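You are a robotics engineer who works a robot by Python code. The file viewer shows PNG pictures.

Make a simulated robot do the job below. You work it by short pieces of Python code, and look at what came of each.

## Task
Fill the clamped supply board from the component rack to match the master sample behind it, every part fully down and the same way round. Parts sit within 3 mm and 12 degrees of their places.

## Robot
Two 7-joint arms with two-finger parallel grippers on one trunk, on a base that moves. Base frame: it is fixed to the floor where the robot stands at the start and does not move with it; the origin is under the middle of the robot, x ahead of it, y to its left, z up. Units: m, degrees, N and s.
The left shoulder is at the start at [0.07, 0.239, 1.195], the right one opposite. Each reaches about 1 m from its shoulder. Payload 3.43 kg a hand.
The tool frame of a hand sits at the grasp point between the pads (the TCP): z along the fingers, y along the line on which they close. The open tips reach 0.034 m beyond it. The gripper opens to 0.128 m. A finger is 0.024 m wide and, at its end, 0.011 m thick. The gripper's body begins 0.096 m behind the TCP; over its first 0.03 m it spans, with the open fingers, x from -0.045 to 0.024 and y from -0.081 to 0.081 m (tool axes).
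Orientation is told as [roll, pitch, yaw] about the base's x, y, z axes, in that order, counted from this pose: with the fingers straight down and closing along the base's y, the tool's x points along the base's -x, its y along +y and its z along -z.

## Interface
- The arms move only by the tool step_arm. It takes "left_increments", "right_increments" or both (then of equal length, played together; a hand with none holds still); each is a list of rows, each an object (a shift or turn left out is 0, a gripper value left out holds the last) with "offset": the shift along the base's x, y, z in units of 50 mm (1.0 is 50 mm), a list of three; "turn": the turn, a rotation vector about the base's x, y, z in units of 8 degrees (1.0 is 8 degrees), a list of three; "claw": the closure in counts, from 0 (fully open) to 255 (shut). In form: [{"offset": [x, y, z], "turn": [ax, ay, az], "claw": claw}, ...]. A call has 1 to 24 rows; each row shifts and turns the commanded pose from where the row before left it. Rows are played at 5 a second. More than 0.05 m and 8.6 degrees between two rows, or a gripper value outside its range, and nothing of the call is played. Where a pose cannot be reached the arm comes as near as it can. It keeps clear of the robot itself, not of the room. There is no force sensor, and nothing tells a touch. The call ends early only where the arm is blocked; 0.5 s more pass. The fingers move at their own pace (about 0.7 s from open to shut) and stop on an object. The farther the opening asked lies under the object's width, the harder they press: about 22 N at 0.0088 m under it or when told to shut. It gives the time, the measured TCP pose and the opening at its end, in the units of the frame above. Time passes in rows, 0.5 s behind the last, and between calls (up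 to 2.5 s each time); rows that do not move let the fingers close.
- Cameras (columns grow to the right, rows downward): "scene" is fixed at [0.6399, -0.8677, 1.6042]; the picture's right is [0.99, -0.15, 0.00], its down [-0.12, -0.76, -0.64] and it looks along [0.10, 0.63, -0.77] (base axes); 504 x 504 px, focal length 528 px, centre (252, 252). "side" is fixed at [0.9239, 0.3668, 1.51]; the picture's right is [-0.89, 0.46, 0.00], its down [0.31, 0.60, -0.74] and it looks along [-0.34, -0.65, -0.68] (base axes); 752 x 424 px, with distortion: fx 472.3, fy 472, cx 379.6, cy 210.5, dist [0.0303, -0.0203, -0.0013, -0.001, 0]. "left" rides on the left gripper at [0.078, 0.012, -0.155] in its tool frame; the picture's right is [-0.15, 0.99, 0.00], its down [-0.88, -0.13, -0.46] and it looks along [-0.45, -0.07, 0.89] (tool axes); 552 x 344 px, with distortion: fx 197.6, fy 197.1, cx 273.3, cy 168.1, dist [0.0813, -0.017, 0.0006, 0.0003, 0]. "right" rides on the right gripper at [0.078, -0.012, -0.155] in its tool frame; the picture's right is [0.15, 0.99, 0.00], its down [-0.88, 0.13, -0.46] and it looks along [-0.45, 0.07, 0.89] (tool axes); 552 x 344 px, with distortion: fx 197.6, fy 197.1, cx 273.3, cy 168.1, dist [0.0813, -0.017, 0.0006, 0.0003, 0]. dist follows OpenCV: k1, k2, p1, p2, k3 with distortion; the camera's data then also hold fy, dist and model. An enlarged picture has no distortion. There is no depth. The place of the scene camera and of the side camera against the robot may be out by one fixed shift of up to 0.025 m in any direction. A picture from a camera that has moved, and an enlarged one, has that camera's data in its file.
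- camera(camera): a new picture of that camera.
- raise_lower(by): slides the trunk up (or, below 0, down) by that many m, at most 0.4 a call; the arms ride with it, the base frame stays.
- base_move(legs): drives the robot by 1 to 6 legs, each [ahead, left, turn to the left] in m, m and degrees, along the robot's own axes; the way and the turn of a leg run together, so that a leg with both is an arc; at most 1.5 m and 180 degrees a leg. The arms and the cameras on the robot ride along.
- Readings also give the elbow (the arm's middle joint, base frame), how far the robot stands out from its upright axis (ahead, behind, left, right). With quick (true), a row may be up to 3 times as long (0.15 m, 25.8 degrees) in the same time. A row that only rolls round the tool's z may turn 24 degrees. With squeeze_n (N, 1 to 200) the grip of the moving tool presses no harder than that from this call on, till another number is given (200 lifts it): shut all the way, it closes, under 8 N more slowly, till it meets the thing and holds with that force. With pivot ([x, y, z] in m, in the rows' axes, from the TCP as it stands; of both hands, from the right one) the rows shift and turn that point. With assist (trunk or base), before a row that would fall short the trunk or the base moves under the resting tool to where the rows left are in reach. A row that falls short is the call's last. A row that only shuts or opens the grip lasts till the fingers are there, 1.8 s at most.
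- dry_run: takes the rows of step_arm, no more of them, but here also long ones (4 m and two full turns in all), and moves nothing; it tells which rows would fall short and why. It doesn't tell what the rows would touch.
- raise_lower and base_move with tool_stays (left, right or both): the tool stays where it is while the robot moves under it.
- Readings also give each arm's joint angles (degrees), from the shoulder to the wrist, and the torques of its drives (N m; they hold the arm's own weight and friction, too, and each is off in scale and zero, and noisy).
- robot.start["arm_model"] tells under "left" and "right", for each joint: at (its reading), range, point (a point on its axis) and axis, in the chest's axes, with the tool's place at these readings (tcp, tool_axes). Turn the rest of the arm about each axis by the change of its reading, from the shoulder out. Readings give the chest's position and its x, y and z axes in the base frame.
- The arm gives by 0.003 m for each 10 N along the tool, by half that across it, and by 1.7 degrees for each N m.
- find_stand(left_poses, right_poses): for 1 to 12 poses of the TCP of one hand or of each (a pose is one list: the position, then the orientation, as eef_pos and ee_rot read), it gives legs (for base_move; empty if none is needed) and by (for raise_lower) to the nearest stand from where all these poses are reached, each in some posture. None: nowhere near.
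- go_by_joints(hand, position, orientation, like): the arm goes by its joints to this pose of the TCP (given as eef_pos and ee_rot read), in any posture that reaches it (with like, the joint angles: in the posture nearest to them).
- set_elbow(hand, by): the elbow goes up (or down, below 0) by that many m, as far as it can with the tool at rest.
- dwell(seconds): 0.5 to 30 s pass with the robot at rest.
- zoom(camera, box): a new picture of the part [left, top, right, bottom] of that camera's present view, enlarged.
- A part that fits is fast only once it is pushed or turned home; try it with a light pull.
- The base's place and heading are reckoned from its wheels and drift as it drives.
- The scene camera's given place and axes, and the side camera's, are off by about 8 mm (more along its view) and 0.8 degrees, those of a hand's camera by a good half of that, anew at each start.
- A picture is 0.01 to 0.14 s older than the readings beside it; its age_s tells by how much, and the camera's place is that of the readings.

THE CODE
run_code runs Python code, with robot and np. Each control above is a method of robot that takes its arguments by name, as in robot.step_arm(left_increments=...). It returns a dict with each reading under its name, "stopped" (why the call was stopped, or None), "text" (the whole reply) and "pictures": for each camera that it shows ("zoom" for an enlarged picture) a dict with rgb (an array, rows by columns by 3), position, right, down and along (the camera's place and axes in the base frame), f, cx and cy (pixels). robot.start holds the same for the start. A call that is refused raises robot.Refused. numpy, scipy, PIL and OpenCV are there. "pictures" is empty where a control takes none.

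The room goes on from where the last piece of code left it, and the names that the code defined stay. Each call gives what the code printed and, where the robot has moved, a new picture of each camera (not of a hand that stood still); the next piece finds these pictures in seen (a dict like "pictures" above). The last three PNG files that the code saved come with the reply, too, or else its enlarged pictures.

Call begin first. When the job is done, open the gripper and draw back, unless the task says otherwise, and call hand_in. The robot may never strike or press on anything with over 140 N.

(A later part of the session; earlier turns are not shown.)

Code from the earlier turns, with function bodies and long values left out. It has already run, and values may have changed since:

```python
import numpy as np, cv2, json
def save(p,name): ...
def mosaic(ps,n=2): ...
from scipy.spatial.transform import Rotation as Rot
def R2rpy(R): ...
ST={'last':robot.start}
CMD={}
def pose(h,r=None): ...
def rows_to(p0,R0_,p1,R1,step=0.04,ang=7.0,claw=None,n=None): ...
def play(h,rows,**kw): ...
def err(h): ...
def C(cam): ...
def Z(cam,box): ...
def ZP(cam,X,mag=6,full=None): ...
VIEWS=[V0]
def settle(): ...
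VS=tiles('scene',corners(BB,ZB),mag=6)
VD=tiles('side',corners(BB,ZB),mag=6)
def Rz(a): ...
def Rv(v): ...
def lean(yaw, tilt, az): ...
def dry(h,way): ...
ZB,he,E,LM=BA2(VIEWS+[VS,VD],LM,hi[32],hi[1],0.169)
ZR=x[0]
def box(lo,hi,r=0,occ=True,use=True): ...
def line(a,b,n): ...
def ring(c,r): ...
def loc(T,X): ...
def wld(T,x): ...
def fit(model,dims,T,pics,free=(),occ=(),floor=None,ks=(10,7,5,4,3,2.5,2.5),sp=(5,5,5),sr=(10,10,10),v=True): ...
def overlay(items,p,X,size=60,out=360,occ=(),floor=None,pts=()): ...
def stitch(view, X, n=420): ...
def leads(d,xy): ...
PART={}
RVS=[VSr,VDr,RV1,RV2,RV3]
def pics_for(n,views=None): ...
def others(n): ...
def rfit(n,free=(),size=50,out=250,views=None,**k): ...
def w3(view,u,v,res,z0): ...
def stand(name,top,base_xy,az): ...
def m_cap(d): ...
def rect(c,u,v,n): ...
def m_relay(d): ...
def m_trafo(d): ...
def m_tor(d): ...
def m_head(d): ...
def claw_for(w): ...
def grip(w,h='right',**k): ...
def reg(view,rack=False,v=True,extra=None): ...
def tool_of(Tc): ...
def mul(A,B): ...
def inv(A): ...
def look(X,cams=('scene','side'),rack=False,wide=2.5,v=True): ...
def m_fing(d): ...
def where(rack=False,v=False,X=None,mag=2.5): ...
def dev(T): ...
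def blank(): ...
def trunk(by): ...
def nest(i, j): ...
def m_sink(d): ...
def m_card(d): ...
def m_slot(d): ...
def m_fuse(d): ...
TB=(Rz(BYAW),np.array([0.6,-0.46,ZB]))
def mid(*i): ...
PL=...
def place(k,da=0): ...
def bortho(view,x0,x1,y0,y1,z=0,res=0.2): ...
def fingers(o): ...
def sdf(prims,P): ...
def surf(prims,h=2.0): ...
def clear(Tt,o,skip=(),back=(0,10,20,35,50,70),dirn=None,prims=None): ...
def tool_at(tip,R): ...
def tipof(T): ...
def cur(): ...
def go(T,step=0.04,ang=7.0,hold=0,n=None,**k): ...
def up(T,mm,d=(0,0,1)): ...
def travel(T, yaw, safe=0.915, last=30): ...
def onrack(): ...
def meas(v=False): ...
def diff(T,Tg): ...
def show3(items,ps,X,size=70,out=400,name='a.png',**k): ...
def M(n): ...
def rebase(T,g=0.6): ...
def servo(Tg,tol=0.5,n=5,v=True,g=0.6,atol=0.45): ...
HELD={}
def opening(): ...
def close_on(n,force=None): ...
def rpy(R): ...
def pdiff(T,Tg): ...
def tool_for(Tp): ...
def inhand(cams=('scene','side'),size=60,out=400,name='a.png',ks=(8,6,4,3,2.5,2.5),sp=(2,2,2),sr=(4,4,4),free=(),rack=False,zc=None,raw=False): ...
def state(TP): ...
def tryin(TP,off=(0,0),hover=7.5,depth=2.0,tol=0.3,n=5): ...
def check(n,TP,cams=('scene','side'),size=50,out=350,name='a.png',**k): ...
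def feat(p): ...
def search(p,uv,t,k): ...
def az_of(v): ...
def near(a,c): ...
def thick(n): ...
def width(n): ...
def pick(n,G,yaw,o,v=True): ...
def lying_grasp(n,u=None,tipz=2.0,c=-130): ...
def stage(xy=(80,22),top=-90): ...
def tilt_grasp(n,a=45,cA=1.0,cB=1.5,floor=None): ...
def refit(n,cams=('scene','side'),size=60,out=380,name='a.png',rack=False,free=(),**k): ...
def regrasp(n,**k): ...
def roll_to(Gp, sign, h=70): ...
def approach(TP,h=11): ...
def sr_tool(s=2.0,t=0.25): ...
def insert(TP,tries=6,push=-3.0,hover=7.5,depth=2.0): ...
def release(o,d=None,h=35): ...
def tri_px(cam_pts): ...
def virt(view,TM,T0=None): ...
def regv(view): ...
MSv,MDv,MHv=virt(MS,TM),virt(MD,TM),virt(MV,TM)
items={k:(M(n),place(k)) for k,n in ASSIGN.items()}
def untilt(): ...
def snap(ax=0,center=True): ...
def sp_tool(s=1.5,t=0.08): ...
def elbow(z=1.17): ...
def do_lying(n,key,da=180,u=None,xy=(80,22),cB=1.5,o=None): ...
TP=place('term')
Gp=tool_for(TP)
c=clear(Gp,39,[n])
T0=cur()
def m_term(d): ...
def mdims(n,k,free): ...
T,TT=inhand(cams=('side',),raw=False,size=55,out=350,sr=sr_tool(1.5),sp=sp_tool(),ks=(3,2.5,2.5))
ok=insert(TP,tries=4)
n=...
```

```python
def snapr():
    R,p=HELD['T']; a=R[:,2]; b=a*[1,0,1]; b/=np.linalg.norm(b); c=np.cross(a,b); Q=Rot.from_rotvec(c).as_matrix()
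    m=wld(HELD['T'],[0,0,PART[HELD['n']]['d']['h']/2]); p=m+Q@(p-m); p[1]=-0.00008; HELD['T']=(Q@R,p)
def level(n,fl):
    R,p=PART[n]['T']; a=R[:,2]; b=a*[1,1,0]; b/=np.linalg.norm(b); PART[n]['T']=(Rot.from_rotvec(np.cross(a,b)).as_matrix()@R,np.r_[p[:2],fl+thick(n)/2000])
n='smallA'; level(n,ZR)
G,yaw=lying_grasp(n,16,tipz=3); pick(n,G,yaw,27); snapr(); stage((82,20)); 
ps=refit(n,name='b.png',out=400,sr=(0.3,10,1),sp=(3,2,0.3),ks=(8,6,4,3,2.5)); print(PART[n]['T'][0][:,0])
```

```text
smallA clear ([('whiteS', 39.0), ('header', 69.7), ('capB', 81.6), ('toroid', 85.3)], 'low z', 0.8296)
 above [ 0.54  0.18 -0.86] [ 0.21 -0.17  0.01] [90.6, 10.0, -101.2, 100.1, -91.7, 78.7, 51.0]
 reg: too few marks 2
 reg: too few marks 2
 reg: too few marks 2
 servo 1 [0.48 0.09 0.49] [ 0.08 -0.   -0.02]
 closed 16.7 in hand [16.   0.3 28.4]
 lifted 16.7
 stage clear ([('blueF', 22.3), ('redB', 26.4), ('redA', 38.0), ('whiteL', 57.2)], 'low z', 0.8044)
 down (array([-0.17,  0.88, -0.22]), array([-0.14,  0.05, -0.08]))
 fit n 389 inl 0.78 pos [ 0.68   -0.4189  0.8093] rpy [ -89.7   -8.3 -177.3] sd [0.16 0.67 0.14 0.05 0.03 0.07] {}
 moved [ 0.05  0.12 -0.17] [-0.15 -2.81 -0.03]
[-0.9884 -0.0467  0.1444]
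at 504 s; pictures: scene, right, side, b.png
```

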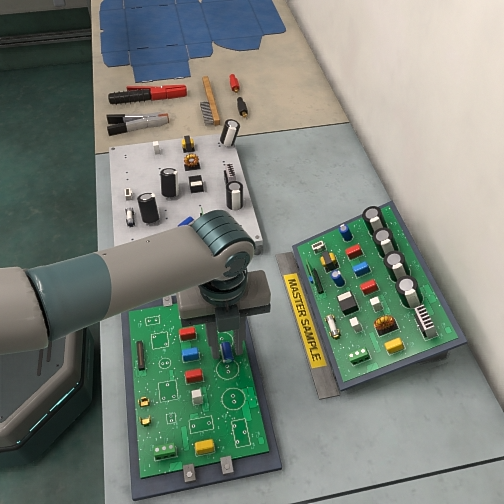

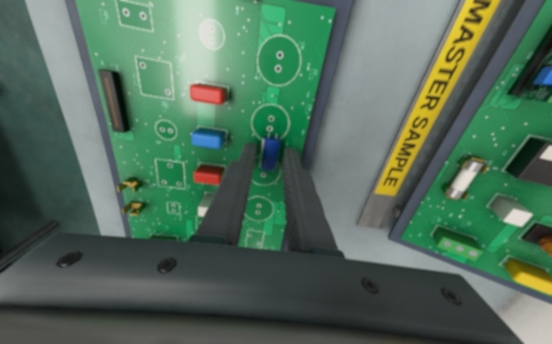

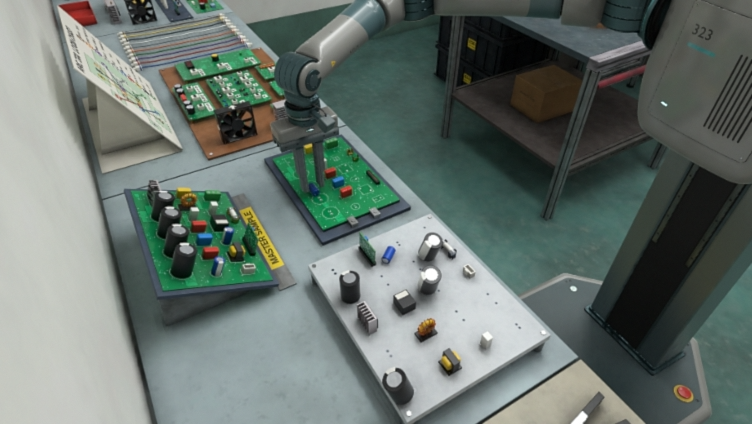

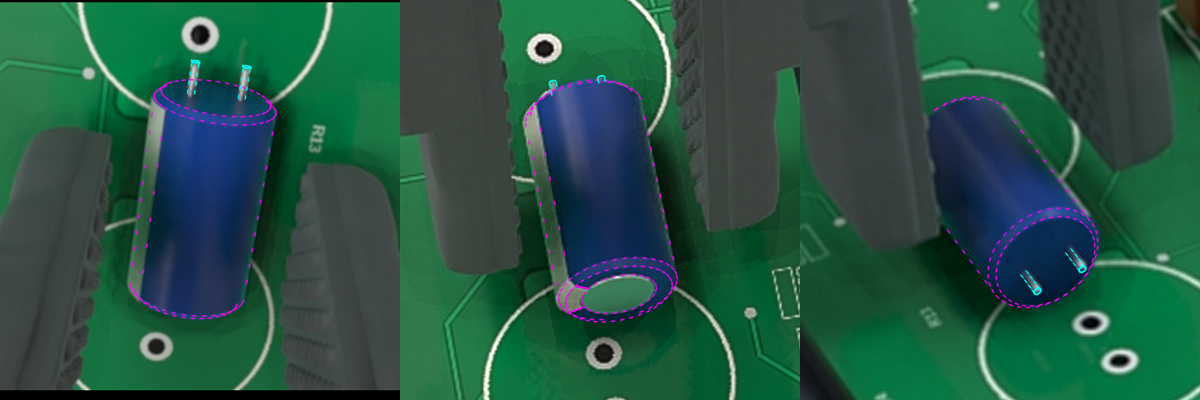

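```python
level(n,ZB); regrasp(n,cB=4); snapr()
TP=place('small2'); Gp=tool_for(TP); c=clear(Gp,26,[n]); print(R2rpy(Gp[0]).round(1),c); assert c[0][0][1]>2
roll_to(Gp,1); approach(TP); T,TT=inhand(cams=('side',),raw=True,size=55,out=350,sr=(2,0.5,4),sp=sp_tool(),ks=(6,4,3,2.5,2.5)); print(pdiff(T,TP))
```

```text
servo 1 [ 0.24  0.14 -0.45] [0.39 0.01 0.23]
 closed 16.9 in hand [ 8.8  0.4 42.4]
 lifted 16.9
[ -0.  -44.6 101.1] ([('blueF', 6.1), ('redB', 10.3), ('redA', 25.9), ('whiteL', 30.8)], 'low z', 0.8046)
 rolled 174 [88.3, 63.7, -106.1, 68.4, -39.8, 83.3, 72.8] 16.9
 reg n 32 / 32 dev mm [ 0.53 -0.87 -0.32] deg [-0.06  0.05 -0.09]
 fit n 277 inl 0.77 pos [ 0.5769 -0.4346  0.8114] rpy [ 1.6 -0.2  3.1] sd [0.2  0.13 0.71 0.06 0.1  0.03] {}
 in hand [ 8.51 -0.21 42.65] change [-0.27 -0.13  0.28] [ 0.1 -1.6 -0.4]
(array([-0.37, -0.05, 10.79]), array([ 1.63, -0.19,  0.29]))
at 525 s; pictures: scene, right, side, a.png
```

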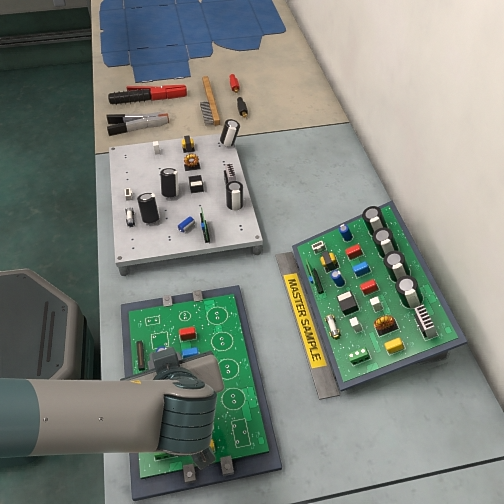

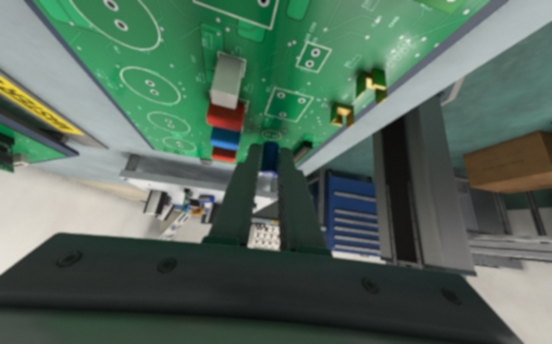

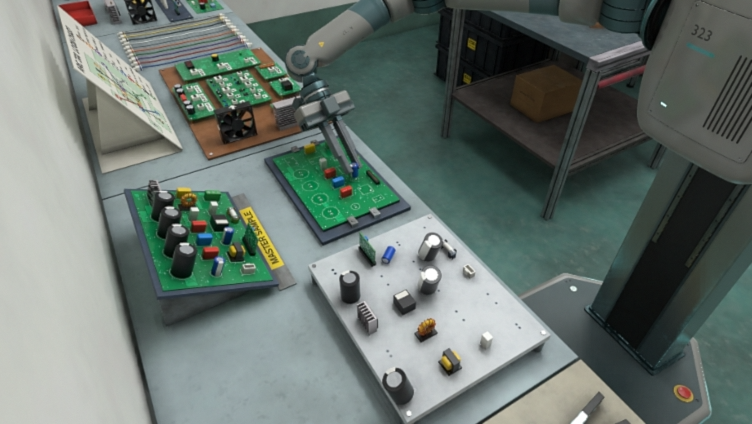

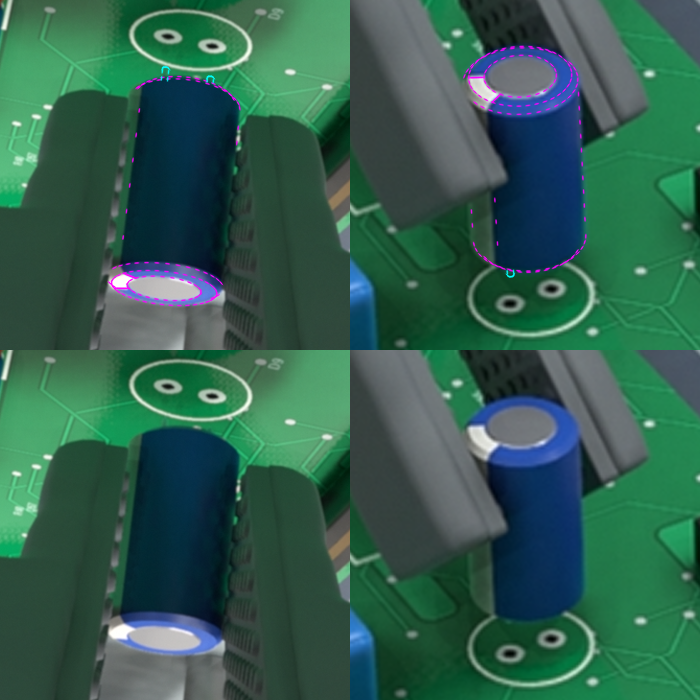

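```python
ok=insert(TP,tries=4,push=-1.5); assert ok
release(25,h=50); check(n,TP,cams=('side',),size=55,out=300,name='c.png',sr=(1,1,4)); untilt(); elbow()
def vgrasp(n,yaw,tipz,dx=0):
    T=PART[n]['T']; R=lean(yaw,0,0); return tool_at(T[1]+[0,0,tipz/1000]+R[:,0]*dx/1000,R)
PART[n]['T']=(Rz(rpy(PART[n]['T'][0])[2]),np.r_[PART[n]['T'][1][:2],ZB])
def pick2(n,yaw,tipz,o,ax=None,dx=0):
    G=vgrasp(n,yaw,tipz,dx); pick(n,G,yaw,o); (snapr() if ax is None else snap(ax)); return G
def carry(n,TP,c,o,cams=('scene','side'),size=60,sr=None,h=11,**k):
    Gp=tool_for(TP); yaw=near(R2rpy(Gp[0])[2],c); cl=clear(Gp,o,[n]); print(' place yaw',round(yaw),cl); assert cl[0][0][1]>1.5
    hh=62 if tipof(Gp)[2]<0.85 else 40
    travel(Gp,yaw,safe=max(0.915,0.905+(tipof(Gp)[2]-ZB)),last=hh); rebase(meas(),0.8); approach(TP,h)
    T,TT=inhand(cams=cams,size=size,out=380,sr=sr or sr_tool(),sp=sp_tool(),ks=(6,4,3,2.5,2.5),**k); print(pdiff(T,TP))
pick2(n,-177.14,14,26)
TP=place('small1'); carry(n,TP,-90,26,sr=(2,0.4,4))
```

```text
servo 4 [ 0.25 -0.15  0.52] [-0.11 -0.   -0.09]
 at depth 2.0 -> [0.11 0.21 2.61] [-0.1  -0.01 -0.12]
 push 0 [-0.07  0.13  0.8 ] [-0.11 -0.01 -0.08]
 push -1.5 [-0.15  0.19  0.3 ] [ 0.11 -0.03 -0.1 ]
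 push 0 [-0.3   0.12  0.31] [0.02 0.06 0.32]
 check smallA [0.2  0.01 0.08] [ 0.4  -0.45 -2.28]
 elbow [0.2861, -0.6111, 1.1752] [87.8, 64.1, -89.7, 100.8, -91.1, 88.4, 117.5] [ 1.3 -0.9 -1. ]
smallA clear ([('blueF', 19.8), ('redB', 21.4), ('redA', 23.1), ('whiteL', 52.0)], 'low z', 0.8146)
 above [-0.05  0.06  0.15] [-0.29  0.26  0.06] [83.8, 63.3, -92.9, 100.0, -94.4, 82.5, 34.1]
 servo 1 [-0.07 -0.37 -0.15] [ 0.07 -0.11  0.06]
 closed 16.7 in hand [ 0.1 -0.2 47.4]
 lifted 16.7
 place yaw -85 ([('redA', 24.4), ('blueF', 64.2), ('redB', 103.9), ('card', 125.1)], 'low z', 0.8144)
 reg n 55 / 55 dev mm [ 0.74 -0.05 -0.03] deg [ 0.04 -0.    0.06]
 fit n 361 inl 0.79 pos [ 0.6163 -0.3484  0.8117] rpy [-0.3 -0.3 94.1] sd [0.14 0.1  0.37 0.05 0.07 0.05] {}
 in hand [-0.11 -0.08 47.22] change [-0.25  0.   -0.17] [ 0.1  0.1 -1. ]
(array([-0.66, -0.84, 11.17]), array([ 0.32, -0.27,  1.25]))
at 565 s; pictures: scene, right, side, c.png, a.png
```

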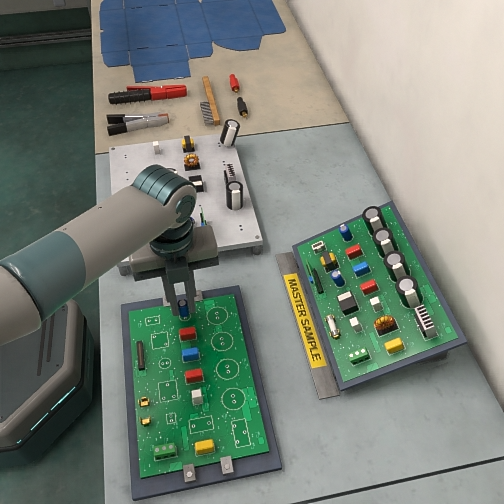

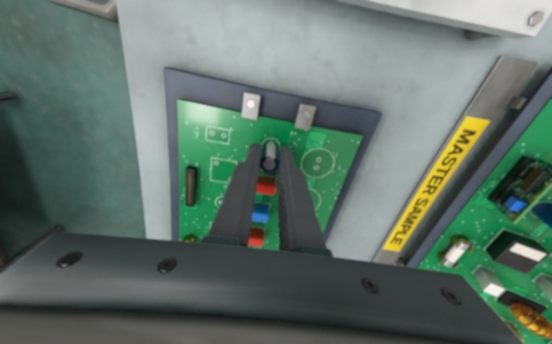

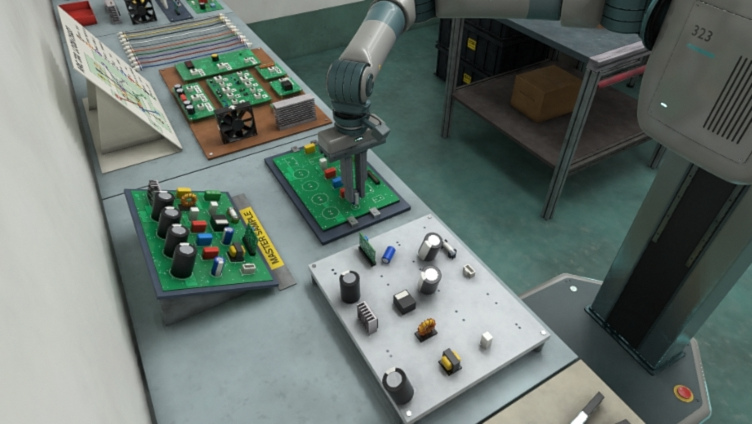

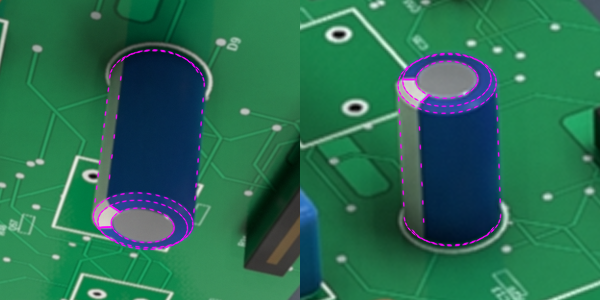

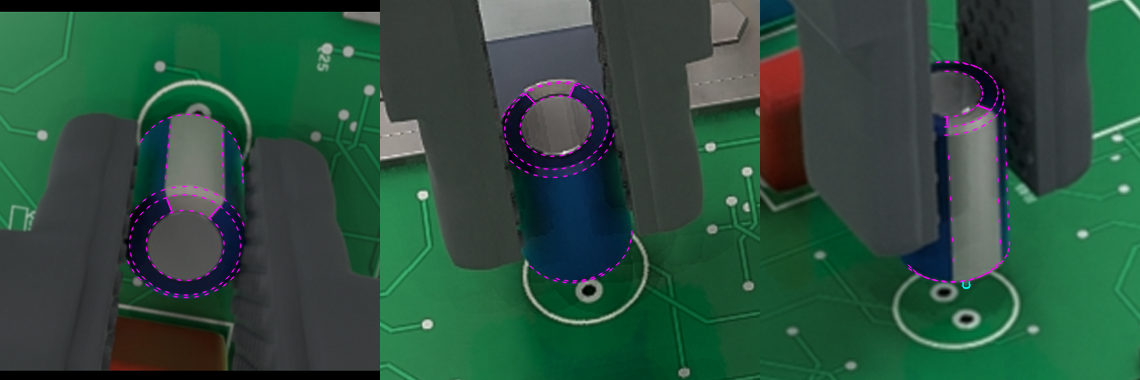

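```python
ok=insert(TP,tries=4); assert ok
release(26,h=40); check(n,TP,size=55,out=300,name='c.png',sr=(1,1,4)); go(up(cur(),30)); elbow()
n='smallB'; level(n,ZR)
G,yaw=lying_grasp(n,11,tipz=3); pick(n,G,yaw,26); snapr(); stage((82,20))
ps=refit(n,name='b.png',out=300,sr=(0.3,10,1),sp=(3,2,0.3),ks=(8,6,4,3,2.5)); print(PART[n]['T'][0][:,0])
```

```text
servo 2 [ 0.13  0.01 -0.27] [0.24 0.   0.08]
 at depth 2.0 -> [-0.21  0.52  1.66] [ 0.17 -0.05  0.08]
 push 0 [-0.24  0.52  0.02] [ 0.12 -0.03  0.07]
 push -3.0 [-0.23  0.53  0.01] [0.11 0.   0.05]
 push 0 [-0.21  0.54  0.01] [0.11 0.01 0.07]
 check smallA [-0.29  0.61 -0.14] [ 0.54  0.03 -0.13]
smallB clear ([('card', 5.7), ('rslot', 8.8), ('capC', 26.5), ('capB', 56.7)], 'low z', 0.8296)
 above [-2.1   1.74 -0.16] [-0.35  0.16 -0.2 ] [84.9, 32.8, -91.9, 95.4, -94.9, 86.0, -157.7]
 servo 0 [ 0.35 -0.35  0.47] [ 0.08  0.16 -0.19]
 closed 16.5 in hand [10.9  0.3 28. ]
 lifted 16.5
 stage clear ([('blueF', 22.3), ('redB', 29.5), ('redA', 34.1), ('whiteL', 61.5)], 'low z', 0.804)
 down (array([ 0.59, -0.05, -0.02]), array([ 0.  ,  0.13, -0.28]))
 fit n 381 inl 0.74 pos [ 0.6808 -0.4197  0.8094] rpy [ -89.9   -8.3 -177.3] sd [0.16 0.71 0.14 0.05 0.03 0.07] {}
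 moved [ 0.08  0.32 -0.16] [-0.31 -1.36  0.17]
[-0.9884 -0.047   0.1447]
at 601 s; pictures: scene, right, side, c.png, b.png
```

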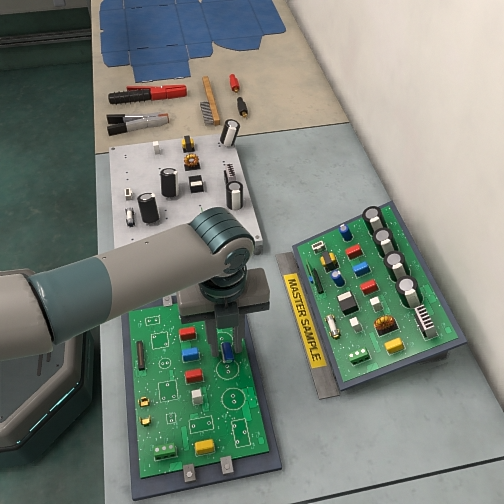

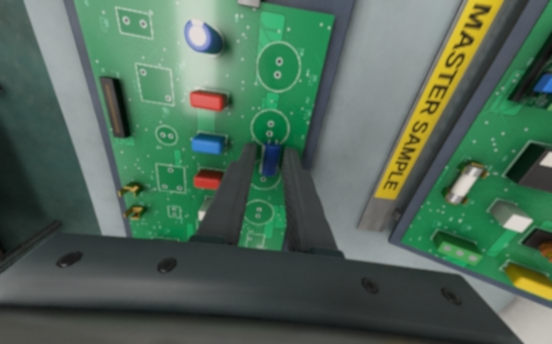

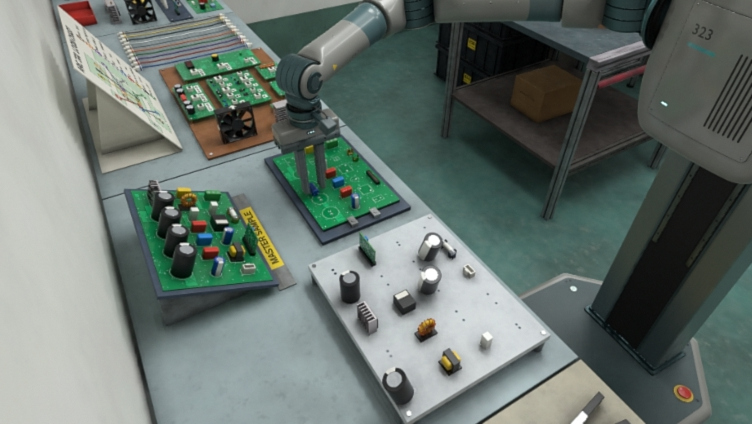

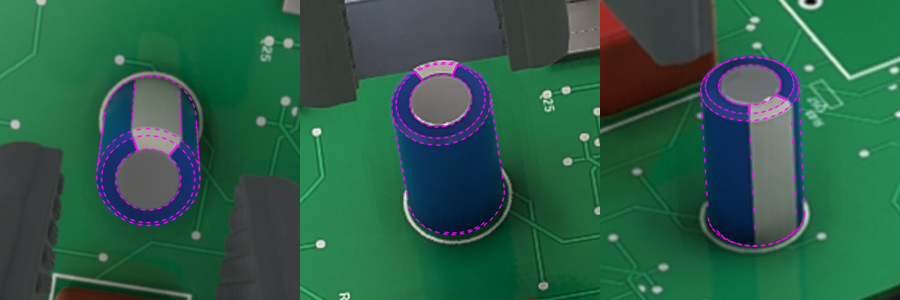

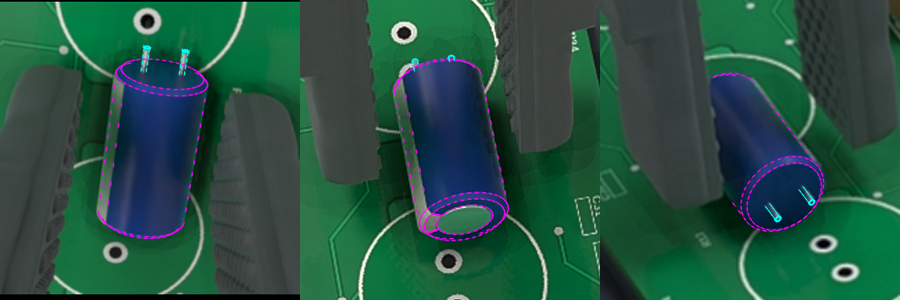

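```python
level(n,ZB); regrasp(n,cB=4); snapr()
TP=place('small2'); Gp=tool_for(TP); c=clear(Gp,26,[n]); print(R2rpy(Gp[0]).round(1),c); assert c[0][0][1]>2
roll_to(Gp,1); approach(TP); T,TT=inhand(cams=('side',),size=55,out=300,sr=(2,0.5,4),sp=sp_tool(),ks=(6,4,3,2.5,2.5)); e,a=pdiff(T,TP); print(e,a); assert np.abs(a).max()<4 and np.abs(e[:2]).max()<2
ok=insert(TP,tries=4,push=-2.5); assert ok
release(25,h=50); check(n,TP,cams=('side',),size=55,out=300,name='c.png',sr=(1,1,4)); untilt(); elbow()
```

```text
servo 3 [ 0.44 -0.34  0.43] [-0.   -0.22 -0.17]
 closed 16.9 in hand [ 8.6  0.  43.2]
 lifted 16.9
[  0.  -45.  101.3] ([('blueF', 6.1), ('redB', 9.9), ('redA', 26.6), ('whiteL', 30.2)], 'low z', 0.805)
 rolled 174 [83.4, 64.4, -97.9, 68.2, -42.8, 85.6, 74.8] 16.9
 reg n 33 / 34 dev mm [ 0.38 -0.43 -0.14] deg [-0.08 -0.08 -0.02]
 fit n 279 inl 0.82 pos [ 0.5767 -0.4342  0.8114] rpy [0.6 0.3 2.3] sd [0.21 0.14 0.7  0.06 0.11 0.03] {}
 in hand [ 8.46 -0.09 42.98] change [-0.11 -0.01 -0.23] [ 0.4 -0.6  0.3]
[-0.46  0.39 10.87] [ 0.63  0.31 -0.54]
 servo 4 [-0.5  -0.09 -0.15] [ 0.01 -0.18  0.08]
 at depth 2.0 -> [-0.43 -0.31  2.05] [ 0.04 -0.21  0.05]
 push 0 [-0.29  0.06  0.32] [ 0.13 -0.16  0.08]
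 push -2.5 [-0.27  0.08  0.21] [ 0.34 -0.16  0.05]
 push 0 [-0.3   0.08  0.29] [ 0.23 -0.16  0.08]
 check smallB [0.14 0.44 0.08] [ 0.46 -0.46 -2.82]
 elbow [0.2851, -0.6123, 1.1804] [87.3, 64.3, -89.6, 101.3, -91.7, 87.8, 118.1] [ 1.1  0.8 -0.8]
at 638 s; pictures: scene, right, side, a.png, c.png
```

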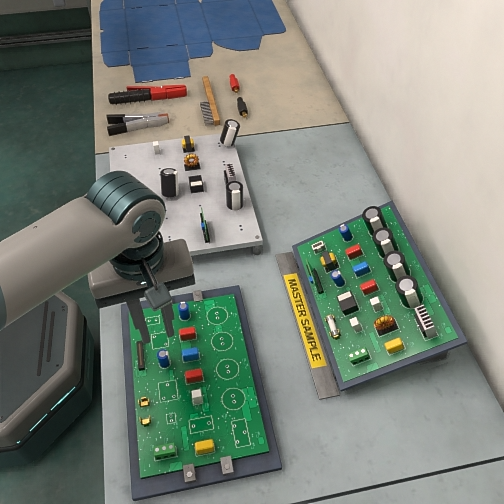

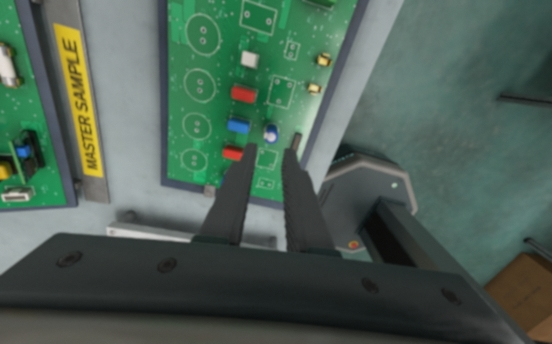

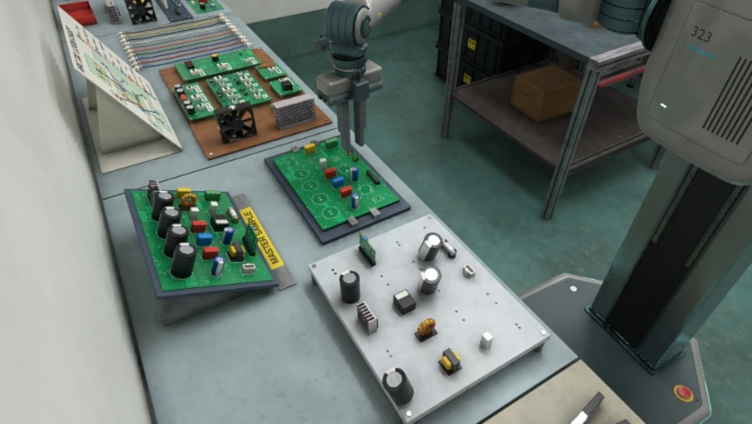

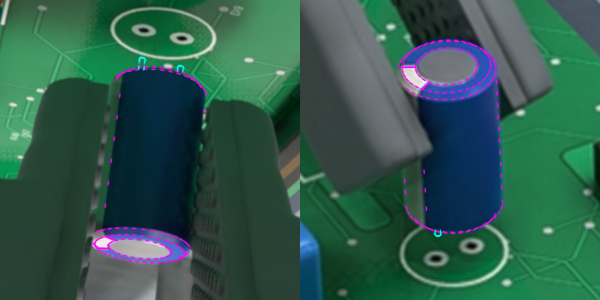

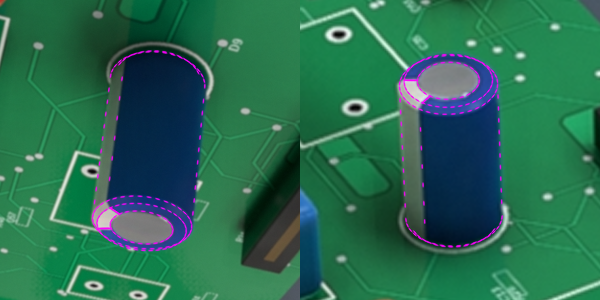

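```python
Rl=lean(2.86,30,182.86)
Xf=np.array([0.528,-0.1216,0.8365]); Xc=wld(TB,[-61,-56,8]); Xs=wld(TB,[-61,52,8])
way=[tool_at([0.54,-0.30,0.92],lean(-180,0,0)),tool_at([0.52,-0.2,0.92],lean(-90,0,0)),tool_at([0.50,-0.1216,0.90],lean(0,15,180)),tool_at([0.495,-0.123,0.875],Rl)]
print(dry('right',[(T[1],T[0]) for T in way])); print(clear(way[-1],60,back=(0,)))
grip(0.06)
for T in way: r=go(T)
ST['yaw']=0; print(r['right_joint angles']); settle()
full=C('right'); F1=ZP('right',Xf,6,full); ws=[Z('right',b) for b in([90,0,280,120],[270,0,460,120],[90,100,280,220],[270,100,460,220],[0,100,150,220])]; reg([F1]+ws,True)
save(overlay([],F1,Xf,60,800)[150:650],'a.png')
```

```text
every row is in reach
([('fuse', 46.0), ('header', 46.3), ('capC', 50.4), ('capB', 95.9)], 'low z', 0.869)
[85.6, 34.4, -103.2, 142.5, -133.4, 92.7, -72.5]
 reg n 20 / 20 dev mm [-0.01  0.11 -1.13] deg [ 0.01  0.01 -0.04]
at 651 s; pictures: scene, right, side, a.png
```

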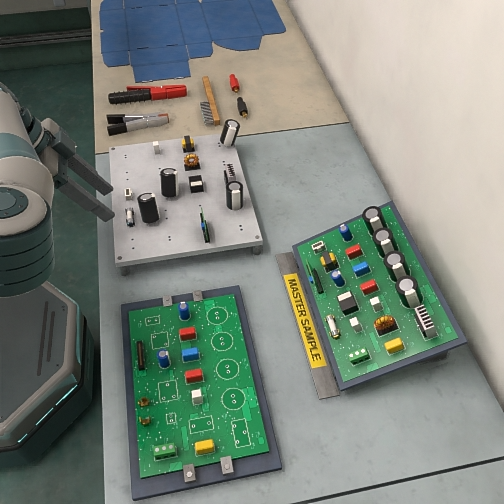

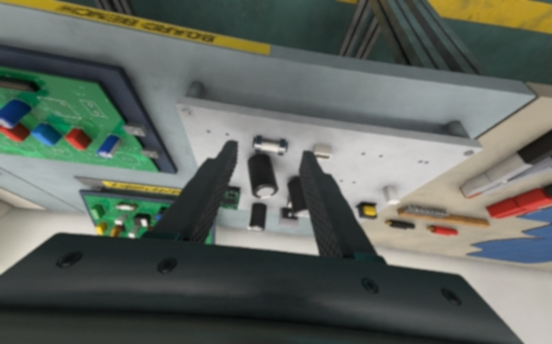

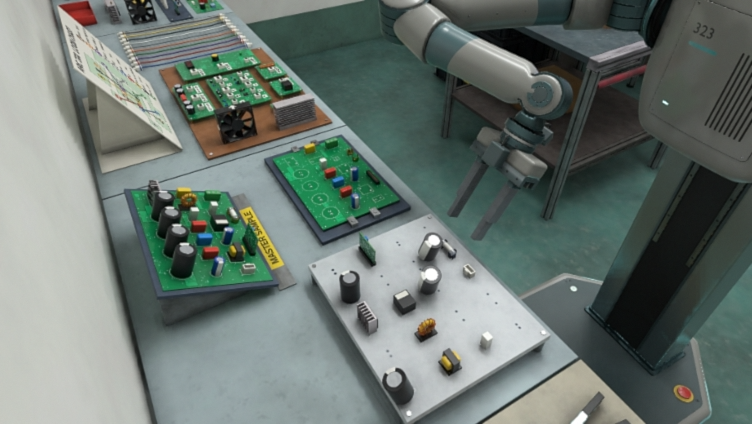

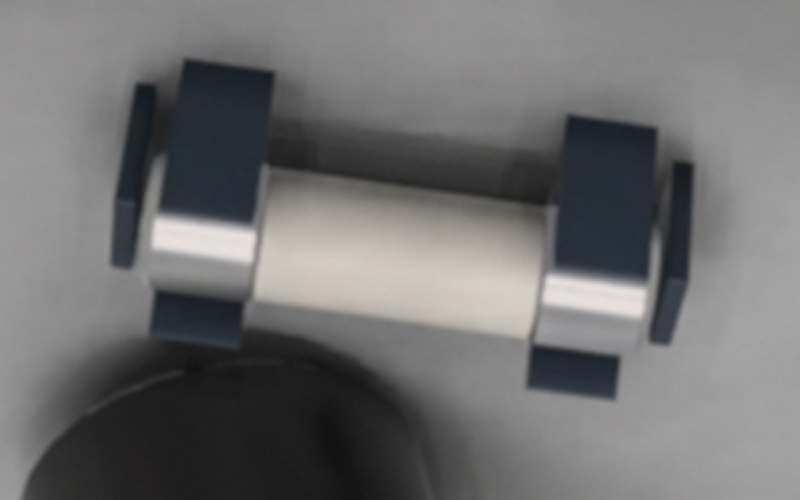

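```python
RVS2=RVS[:4]+[[F1]]
go(tool_at([0.50,-0.30,0.88],Rl)); go(tool_at(Xs+[-0.025,0,0.045],Rl)); settle()
ps,TT,w=look(Xs,()); S1=ps[0]
go(tool_at(Xc+[-0.025,0,0.045],Rl)); settle()
ps,TT,w=look(Xc,()); C1=ps[0]
go(tool_at([0.55,-0.50,0.90],lean(-45,0,0))); go(tool_at(Xc+[0,-0.06,0.05],lean(-87,0,0))); ST['yaw']=-87; settle()
ps,TT,w=look(Xc,()); C2=ps[0]
go(tool_at(Xs+[0,-0.06,0.06],lean(-87,0,0))); settle(); ps,TT,w=look(Xs,()); S2=ps[0]
def m_clip(d):
    out=[]
    for s in(-1,1):
        ys=sorted([s*d['e0'],s*d['e1']]); out.append(box([-d['ew']/2,ys[0],0],[d['ew']/2,ys[1],d['eh']]))
        ys=sorted([s*d['y0'],s*d['y1']])
        for t in(-1,1):
            xs=sorted([t*d['x0'],t*(d['x0']+d['t'])]); out.append(box([xs[0],ys[0],0],[xs[1],ys[1],d['h0']],use=False))
            a=np.array([t*(d['x0']+d['t']/2),0,d['h0']]); b=np.array([t*d['x1'],0,d['h1']])
            out+=[line(b+[0,ys[0],0],b+[0,ys[1],0],[0,0,1])]+[line(a+[0,y,0],b+[0,y,0],[0,0,1]) for y in ys]+[line([a[0]+t*d['t']/2,ys[0],0],[a[0]+t*d['t']/2,ys[1],0],[t,0,0])]
    return out
cd=dict(e0=19.7,e1=21.2,ew=8,eh=12,y0=11.3,y1=18.3,x0=5.5,t=1,h0=12,x1=8.5,h1=18)
T0=(Rz(2.86),np.array([0.528,-0.1216,ZR])); ps=[q for q in(stitch(v,Xf) for v in RVS2) if q is not None]
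oc=[(M('fuse'),PART['fuse']['T']),(M('capC'),PART['capC']['T'])]
Tr,dr=fit(m_clip,cd,T0,ps,'e0 e1 ew eh y0 y1 x0 x1 h1'.split(),occ=oc,floor=ZR,ks=(8,6,4,3,2.5),sp=(1,1,0.02),sr=(.05,.05,.3))
ims=[overlay([(m_clip(dr),Tr)],p,Xf,56,300,occ=oc) for p in ps]
ps=[stitch(VS,Xc),stitch(VD,Xc),stitch(VIEWS[1],Xc),C1,C2]
cb=np.array([-61.5,-56.5,0]); 
Tc,dc=fit(m_clip,dr,(TB[0],wld(TB,cb)),ps,'e0 e1 ew eh y0 y1 x0 x1 h1'.split(),floor=ZB,ks=(12,8,6,4,3,2.5),sp=(3,3,0.02),sr=(.05,.05,.3)); print(loc(TB,Tc[1]))
ims+=[overlay([(m_clip(dc),Tc)],p,Xc,56,300) for p in ps]
save(mosaic(ims,5),'a.png')
```

```text
!off [ -0.1 130.5  -4.1] [-0.4  0.1 -0.1] [86.2, 42.9, -104.1, 144.2, -134.9, 88.7, -77.9]
 !off [  0.2 129.8  -3.8] [-0.4  0.2 -0.2] [85.5, 62.6, -108.3, 141.4, -139.9, 74.0, -94.1]
 reg n 40 / 40 dev mm [-1.54 -0.11 -0.94] deg [-0.05  0.04  0.13]
 !off [ -0.3 130.5  -5.6] [-0.3 -0.1 -0. ] [86.6, 78.9, -108.1, 135.0, -134.5, 60.8, -113.7]
 reg n 57 / 57 dev mm [-1.04  0.83  0.59] deg [0.07 0.17 0.09]
 !off [  0.  130.4  -3. ] [-0.   0.1  0.1] [98.8, 61.0, -105.2, 110.6, -88.6, 81.4, -86.3]
 !off [ -0.1 130.1  -1.2] [-0.   0.1 -0.2] [94.2, 68.2, -105.3, 106.2, -91.7, 78.6, -55.0]
 reg n 67 / 67 dev mm [ 0.31  0.14 -0.04] deg [ 0.08  0.   -0.04]
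 !off [  0.  132.4  -2.7] [-0.   0.2 -0.1] [96.2, 59.0, -106.6, 114.1, -91.7, 78.5, -38.2]
 reg n 75 / 75 dev mm [-0.19  0.41 -0.91] deg [0.1  0.04 0.07]
 fit n 759 inl 0.76 pos [ 0.5285 -0.1216  0.8266] rpy [-0.  -0.   2.9] sd [0.04 0.05 0.07 0.02 0.02 0.02] {'e0': 19.71, 'e1': 21.39, 'ew': 7.78, 'eh': 11.69, 'y0': 11.02, 'y1': 17.97, 'x0': 6.14, 'x1': 6.99, 'h1': 15.33}
 fit n 915 inl 0.48 pos [ 0.5427 -0.5191  0.8006] rpy [-0.  -0.   2.7] sd [0.05 0.05 0.07 0.03 0.04 0.02] {'e0': 20.44, 'e1': 21.12, 'ew': 9.77, 'eh': 9.66, 'y0': 12.67, 'y1': 17.1, 'x0': 5.48, 'x1': 6.86, 'h1': 15.6}
[-60.1259 -56.1854   0.0017]
at 663 s; pictures: scene, right, side, a.png
```

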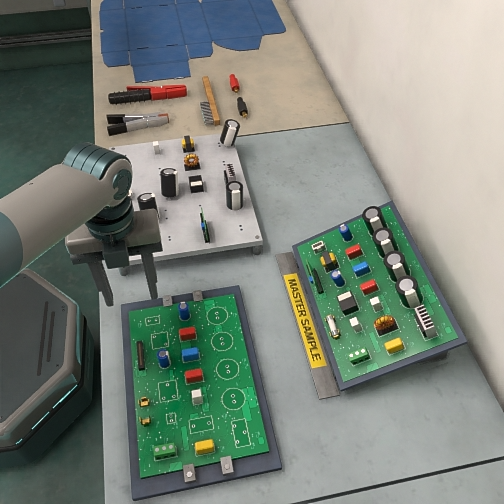

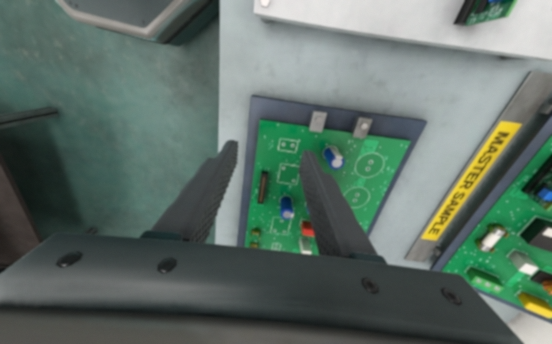

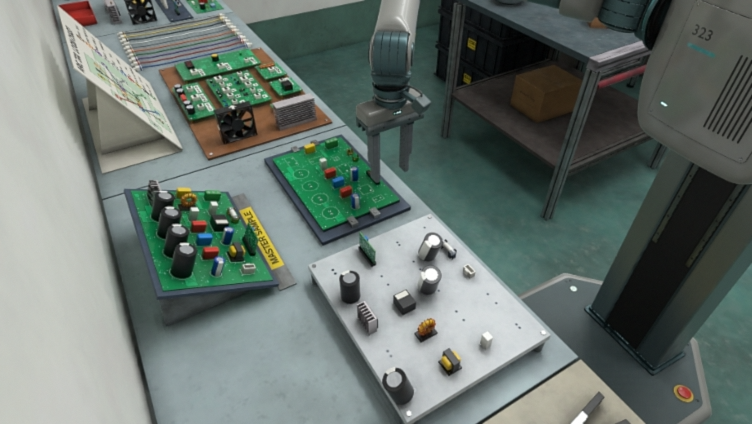

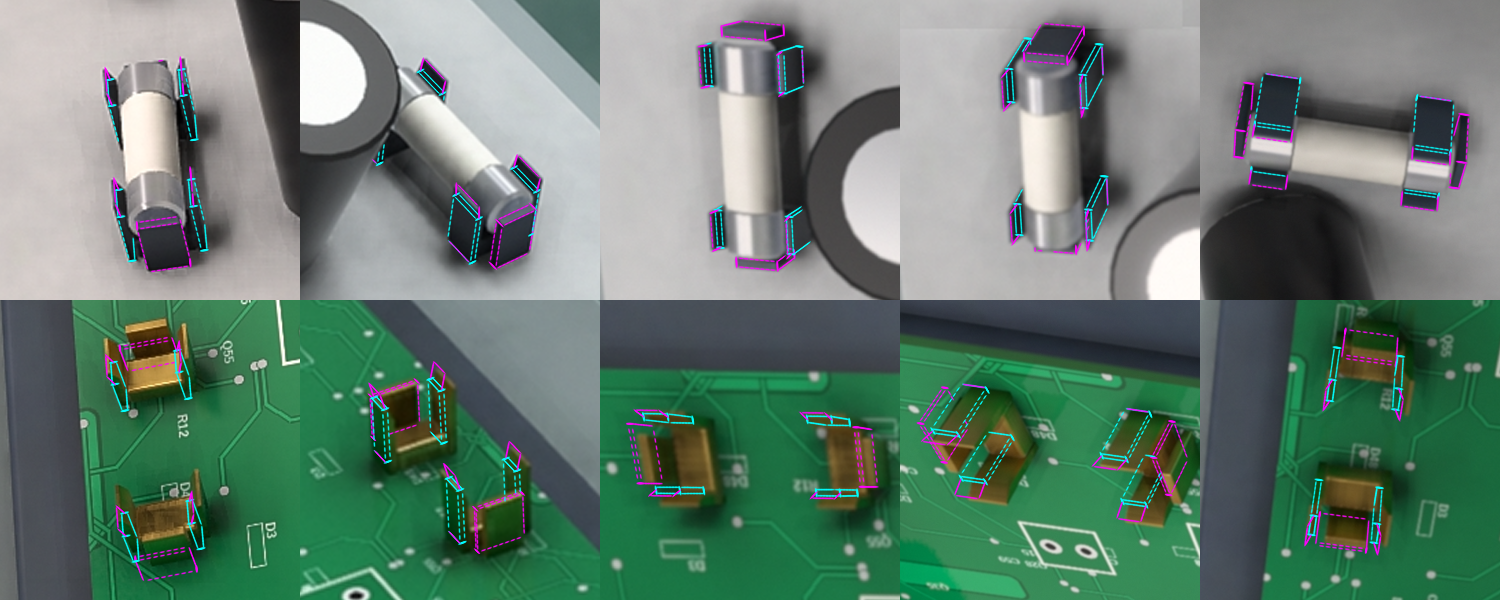

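```python
def go(T,step=0.04,ang=7.0,hold=0,n=None,**k):
    p0,Rc=CMD['right']; r=play('right',rows_to(p0,Rc,T[1],T[0],step,ang,n=n)+[{'offset':[0,0,0]}]*hold,**k); CMD['right']=(np.array(T[1],float),T[0])
    e=err('right')
    if np.linalg.norm(e[0])>5.5 or np.linalg.norm(e[1])>1.5: print(' !off',e[0].round(1),e[1].round(1),r['right_joint angles'])
    if r['stopped'] or np.linalg.norm(e[0])>GOLIM[0] or np.linalg.norm(e[1])>4 or 'short' in r['text']:
        print(r['text']); CMD['right']=pose('right'); raise RuntimeError('move did not arrive')
    return r
GOLIM=[9.0]
CMD['right']=pose('right'); rebase(meas(),1.0)
go(tool_at([0.56,-0.40,0.89],lean(-87,0,0))); elbow()
go(tool_at(Xs+[0,-0.03,0.05],lean(-87,0,0))); settle(); ps,TT,w=look(Xs,()); S2=ps[0]
go(tool_at(Xc+[0,-0.03,0.05],lean(-87,0,0))); settle(); ps,TT,w=look(Xc,()); C2=ps[0]
go(tool_at(Xc+[0,0,0.06],lean(-40,0,0))); go(tool_at(Xc+[-0.02,0,0.05],lean(2.86,25,182.86))); ST['yaw']=0; settle(); ps,TT,w=look(Xc,()); C3=ps[0]
ps=[stitch(VS,Xc),stitch(VD,Xc),C2,C3,stitch(VIEWS[5],Xc)]
T0=(TB[0],wld(TB,[-61.5,-55.5,0]))
Tc,dc=fit(m_clip,dr,T0,ps,floor=ZB,ks=(8,6,4,3,2.5),sp=(3,3,0.02),sr=(.05,.05,.1)); print(loc(TB,Tc[1]))
ims=[overlay([(m_clip(dc),Tc)],p,Xc,56,300) for p in ps]+[overlay([],p,Xc,56,300) for p in ps]
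# fuse on the master
ps=[q for q in(stitch(v,Xc) for v in(MSv,MDv,MHv)) if q is not None]
Tf,_=fit(m_fuse,PART['fuse']['d'],(TB[0],Tc[1]+[0,0,0.0099]),ps,floor=ZB,ks=(8,6,4,3,2.5),sp=(2,2,2),sr=(.3,.05,.3)); print('master fuse',loc(TB,Tf[1]))
ims+=[overlay([(m_clip(dc),Tc),(M('fuse'),Tf)],p,Xc,56,300) for p in ps]
save(mosaic(ims,5),'a.png')
```

```text
elbow [0.2871, -0.6065, 1.1688] [82.8, 63.4, -85.1, 106.7, -93.5, 89.5, -49.8] [ 0.7 -1.7  2.1]
 reg n 56 / 56 dev mm [ 0.91  0.54 -1.07] deg [ 0.06 -0.07  0.06]
 reg n 66 / 71 dev mm [ 0.51 -0.31  0.33] deg [ 0.02 -0.06 -0.05]
 reg n 74 / 74 dev mm [ 0.63 -0.22  0.07] deg [ 0.02  0.02 -0.08]
 fit n 905 inl 0.44 pos [ 0.5426 -0.5182  0.8006] rpy [ 0.  -0.   2.9] sd [0.05 0.05 0.07 0.03 0.03 0.02] {}
[-60.2664 -55.2629   0.0012]
 fit n 577 inl 0.79 pos [ 0.5432 -0.5164  0.8105] rpy [-0.1  0.   3. ] sd [0.17 0.05 0.13 0.03 0.03 0.05] {}
master fuse [-59.5807 -53.5005   9.8907]
at 673 s; pictures: scene, right, side, a.png
```

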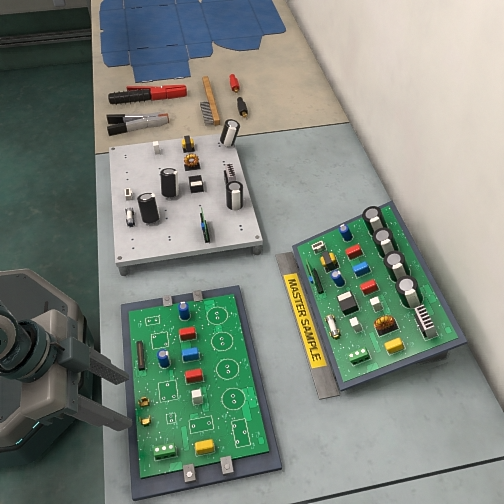

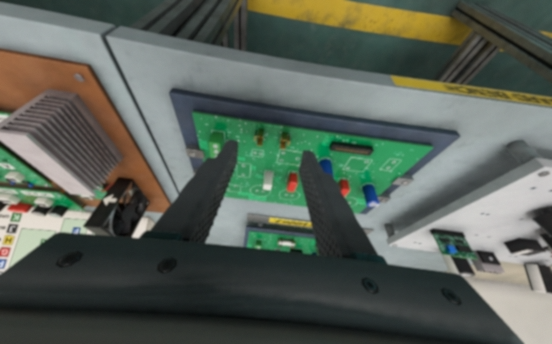

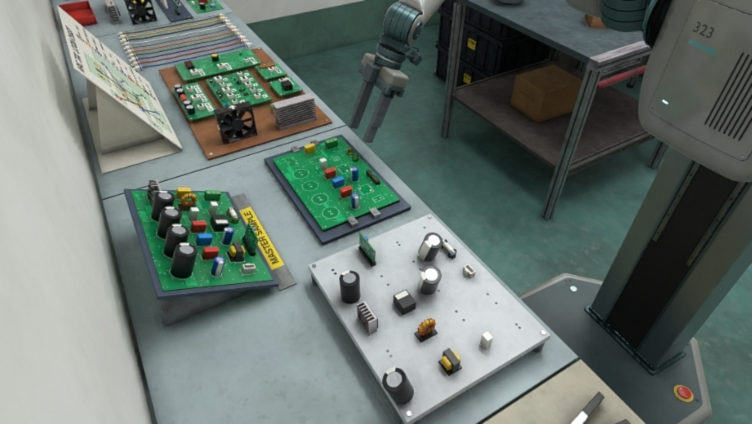

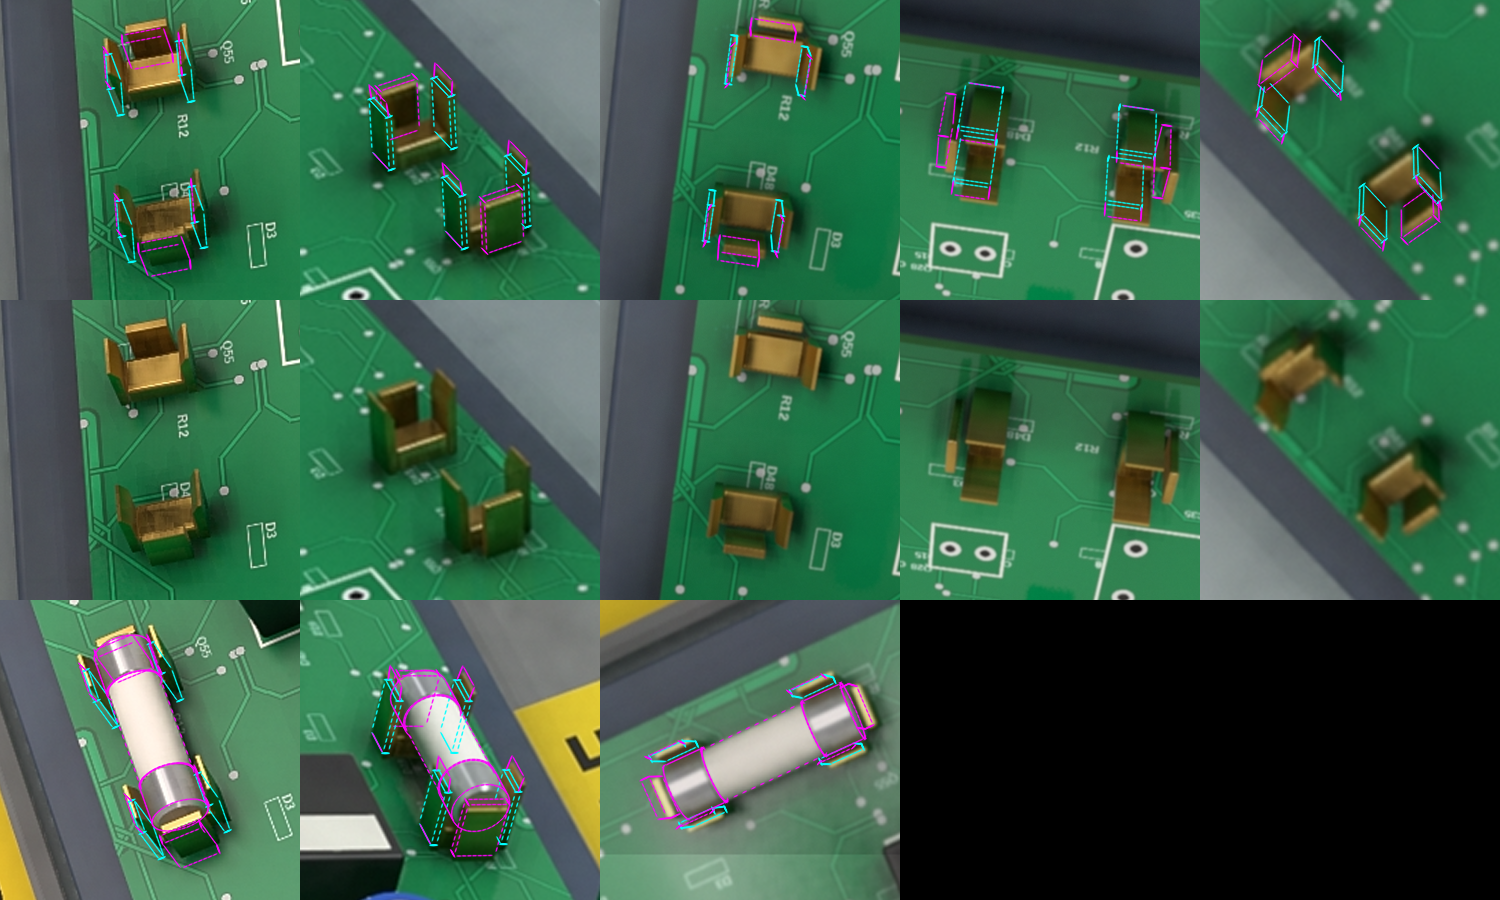

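```python
PL['fuse']=([-59.5,-53.5],0)
go(tool_at(Xc+[0,0,0.09],lean(0,0,0)))
def capgrasp(n,u=22,sgn=-1):
    T=PART[n]['T']; z=-T[0][:,2]; x=sgn*T[0][:,0]; return tool_at(wld(T,[0,0,u]),np.c_[x,np.cross(z,x),z])
for n in('capC','capB','capA','capD'):
    G=capgrasp(n); print(n,R2rpy(G[0]).round(1),clear(G,44,[n],dirn=-G[0][:,2])); print('  ',dry('right',[(tool_at([0.58,-0.3,0.92],lean(0,0,0))[1],lean(0,0,0)),(up(G,60)[1],G[0]),(G[1],G[0])]))
```

```text
capC [-16.4  -0.2  10.7] ([('fuse', 19.9), ('capB', 28.9), ('header', 33.5), ('card', 80.2)], 'low z', 0.8431)
   every row is in reach
capB [-16.3  -0.3 -17.5] ([('relay', 18.8), ('capC', 25.1), ('toroid', 33.2), ('header', 63.5)], 'low z', 0.8431)
   every row is in reach
capA [  0.1   0.  -86.8] ([('sink', 34.6), ('card', 42.3), ('rslot', 44.3), ('relay', 44.6)], 'low z', 0.8483)
   every row is in reach
capD [-16.3  -0.4 -98.4] ([('trafo', 51.2), ('toroid', 70.7), ('sink', 99.6), ('relay', 120.3)], 'low z', 0.8436)
   right hand would fall short: row 2, 3 (row 2: the arm is stretched; short by 0.065 m and 15.0 degrees; no clear posture reaches the last pose from here; it does with the base 0.2 m ahead and 0.0 to the left; it does with the tool turned by [17.0, -24.0, -6.0] degrees about the base axes; with assist the robot looks for a place from which the rows are in reach)
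at 674 s; pictures: scene, right, side
```

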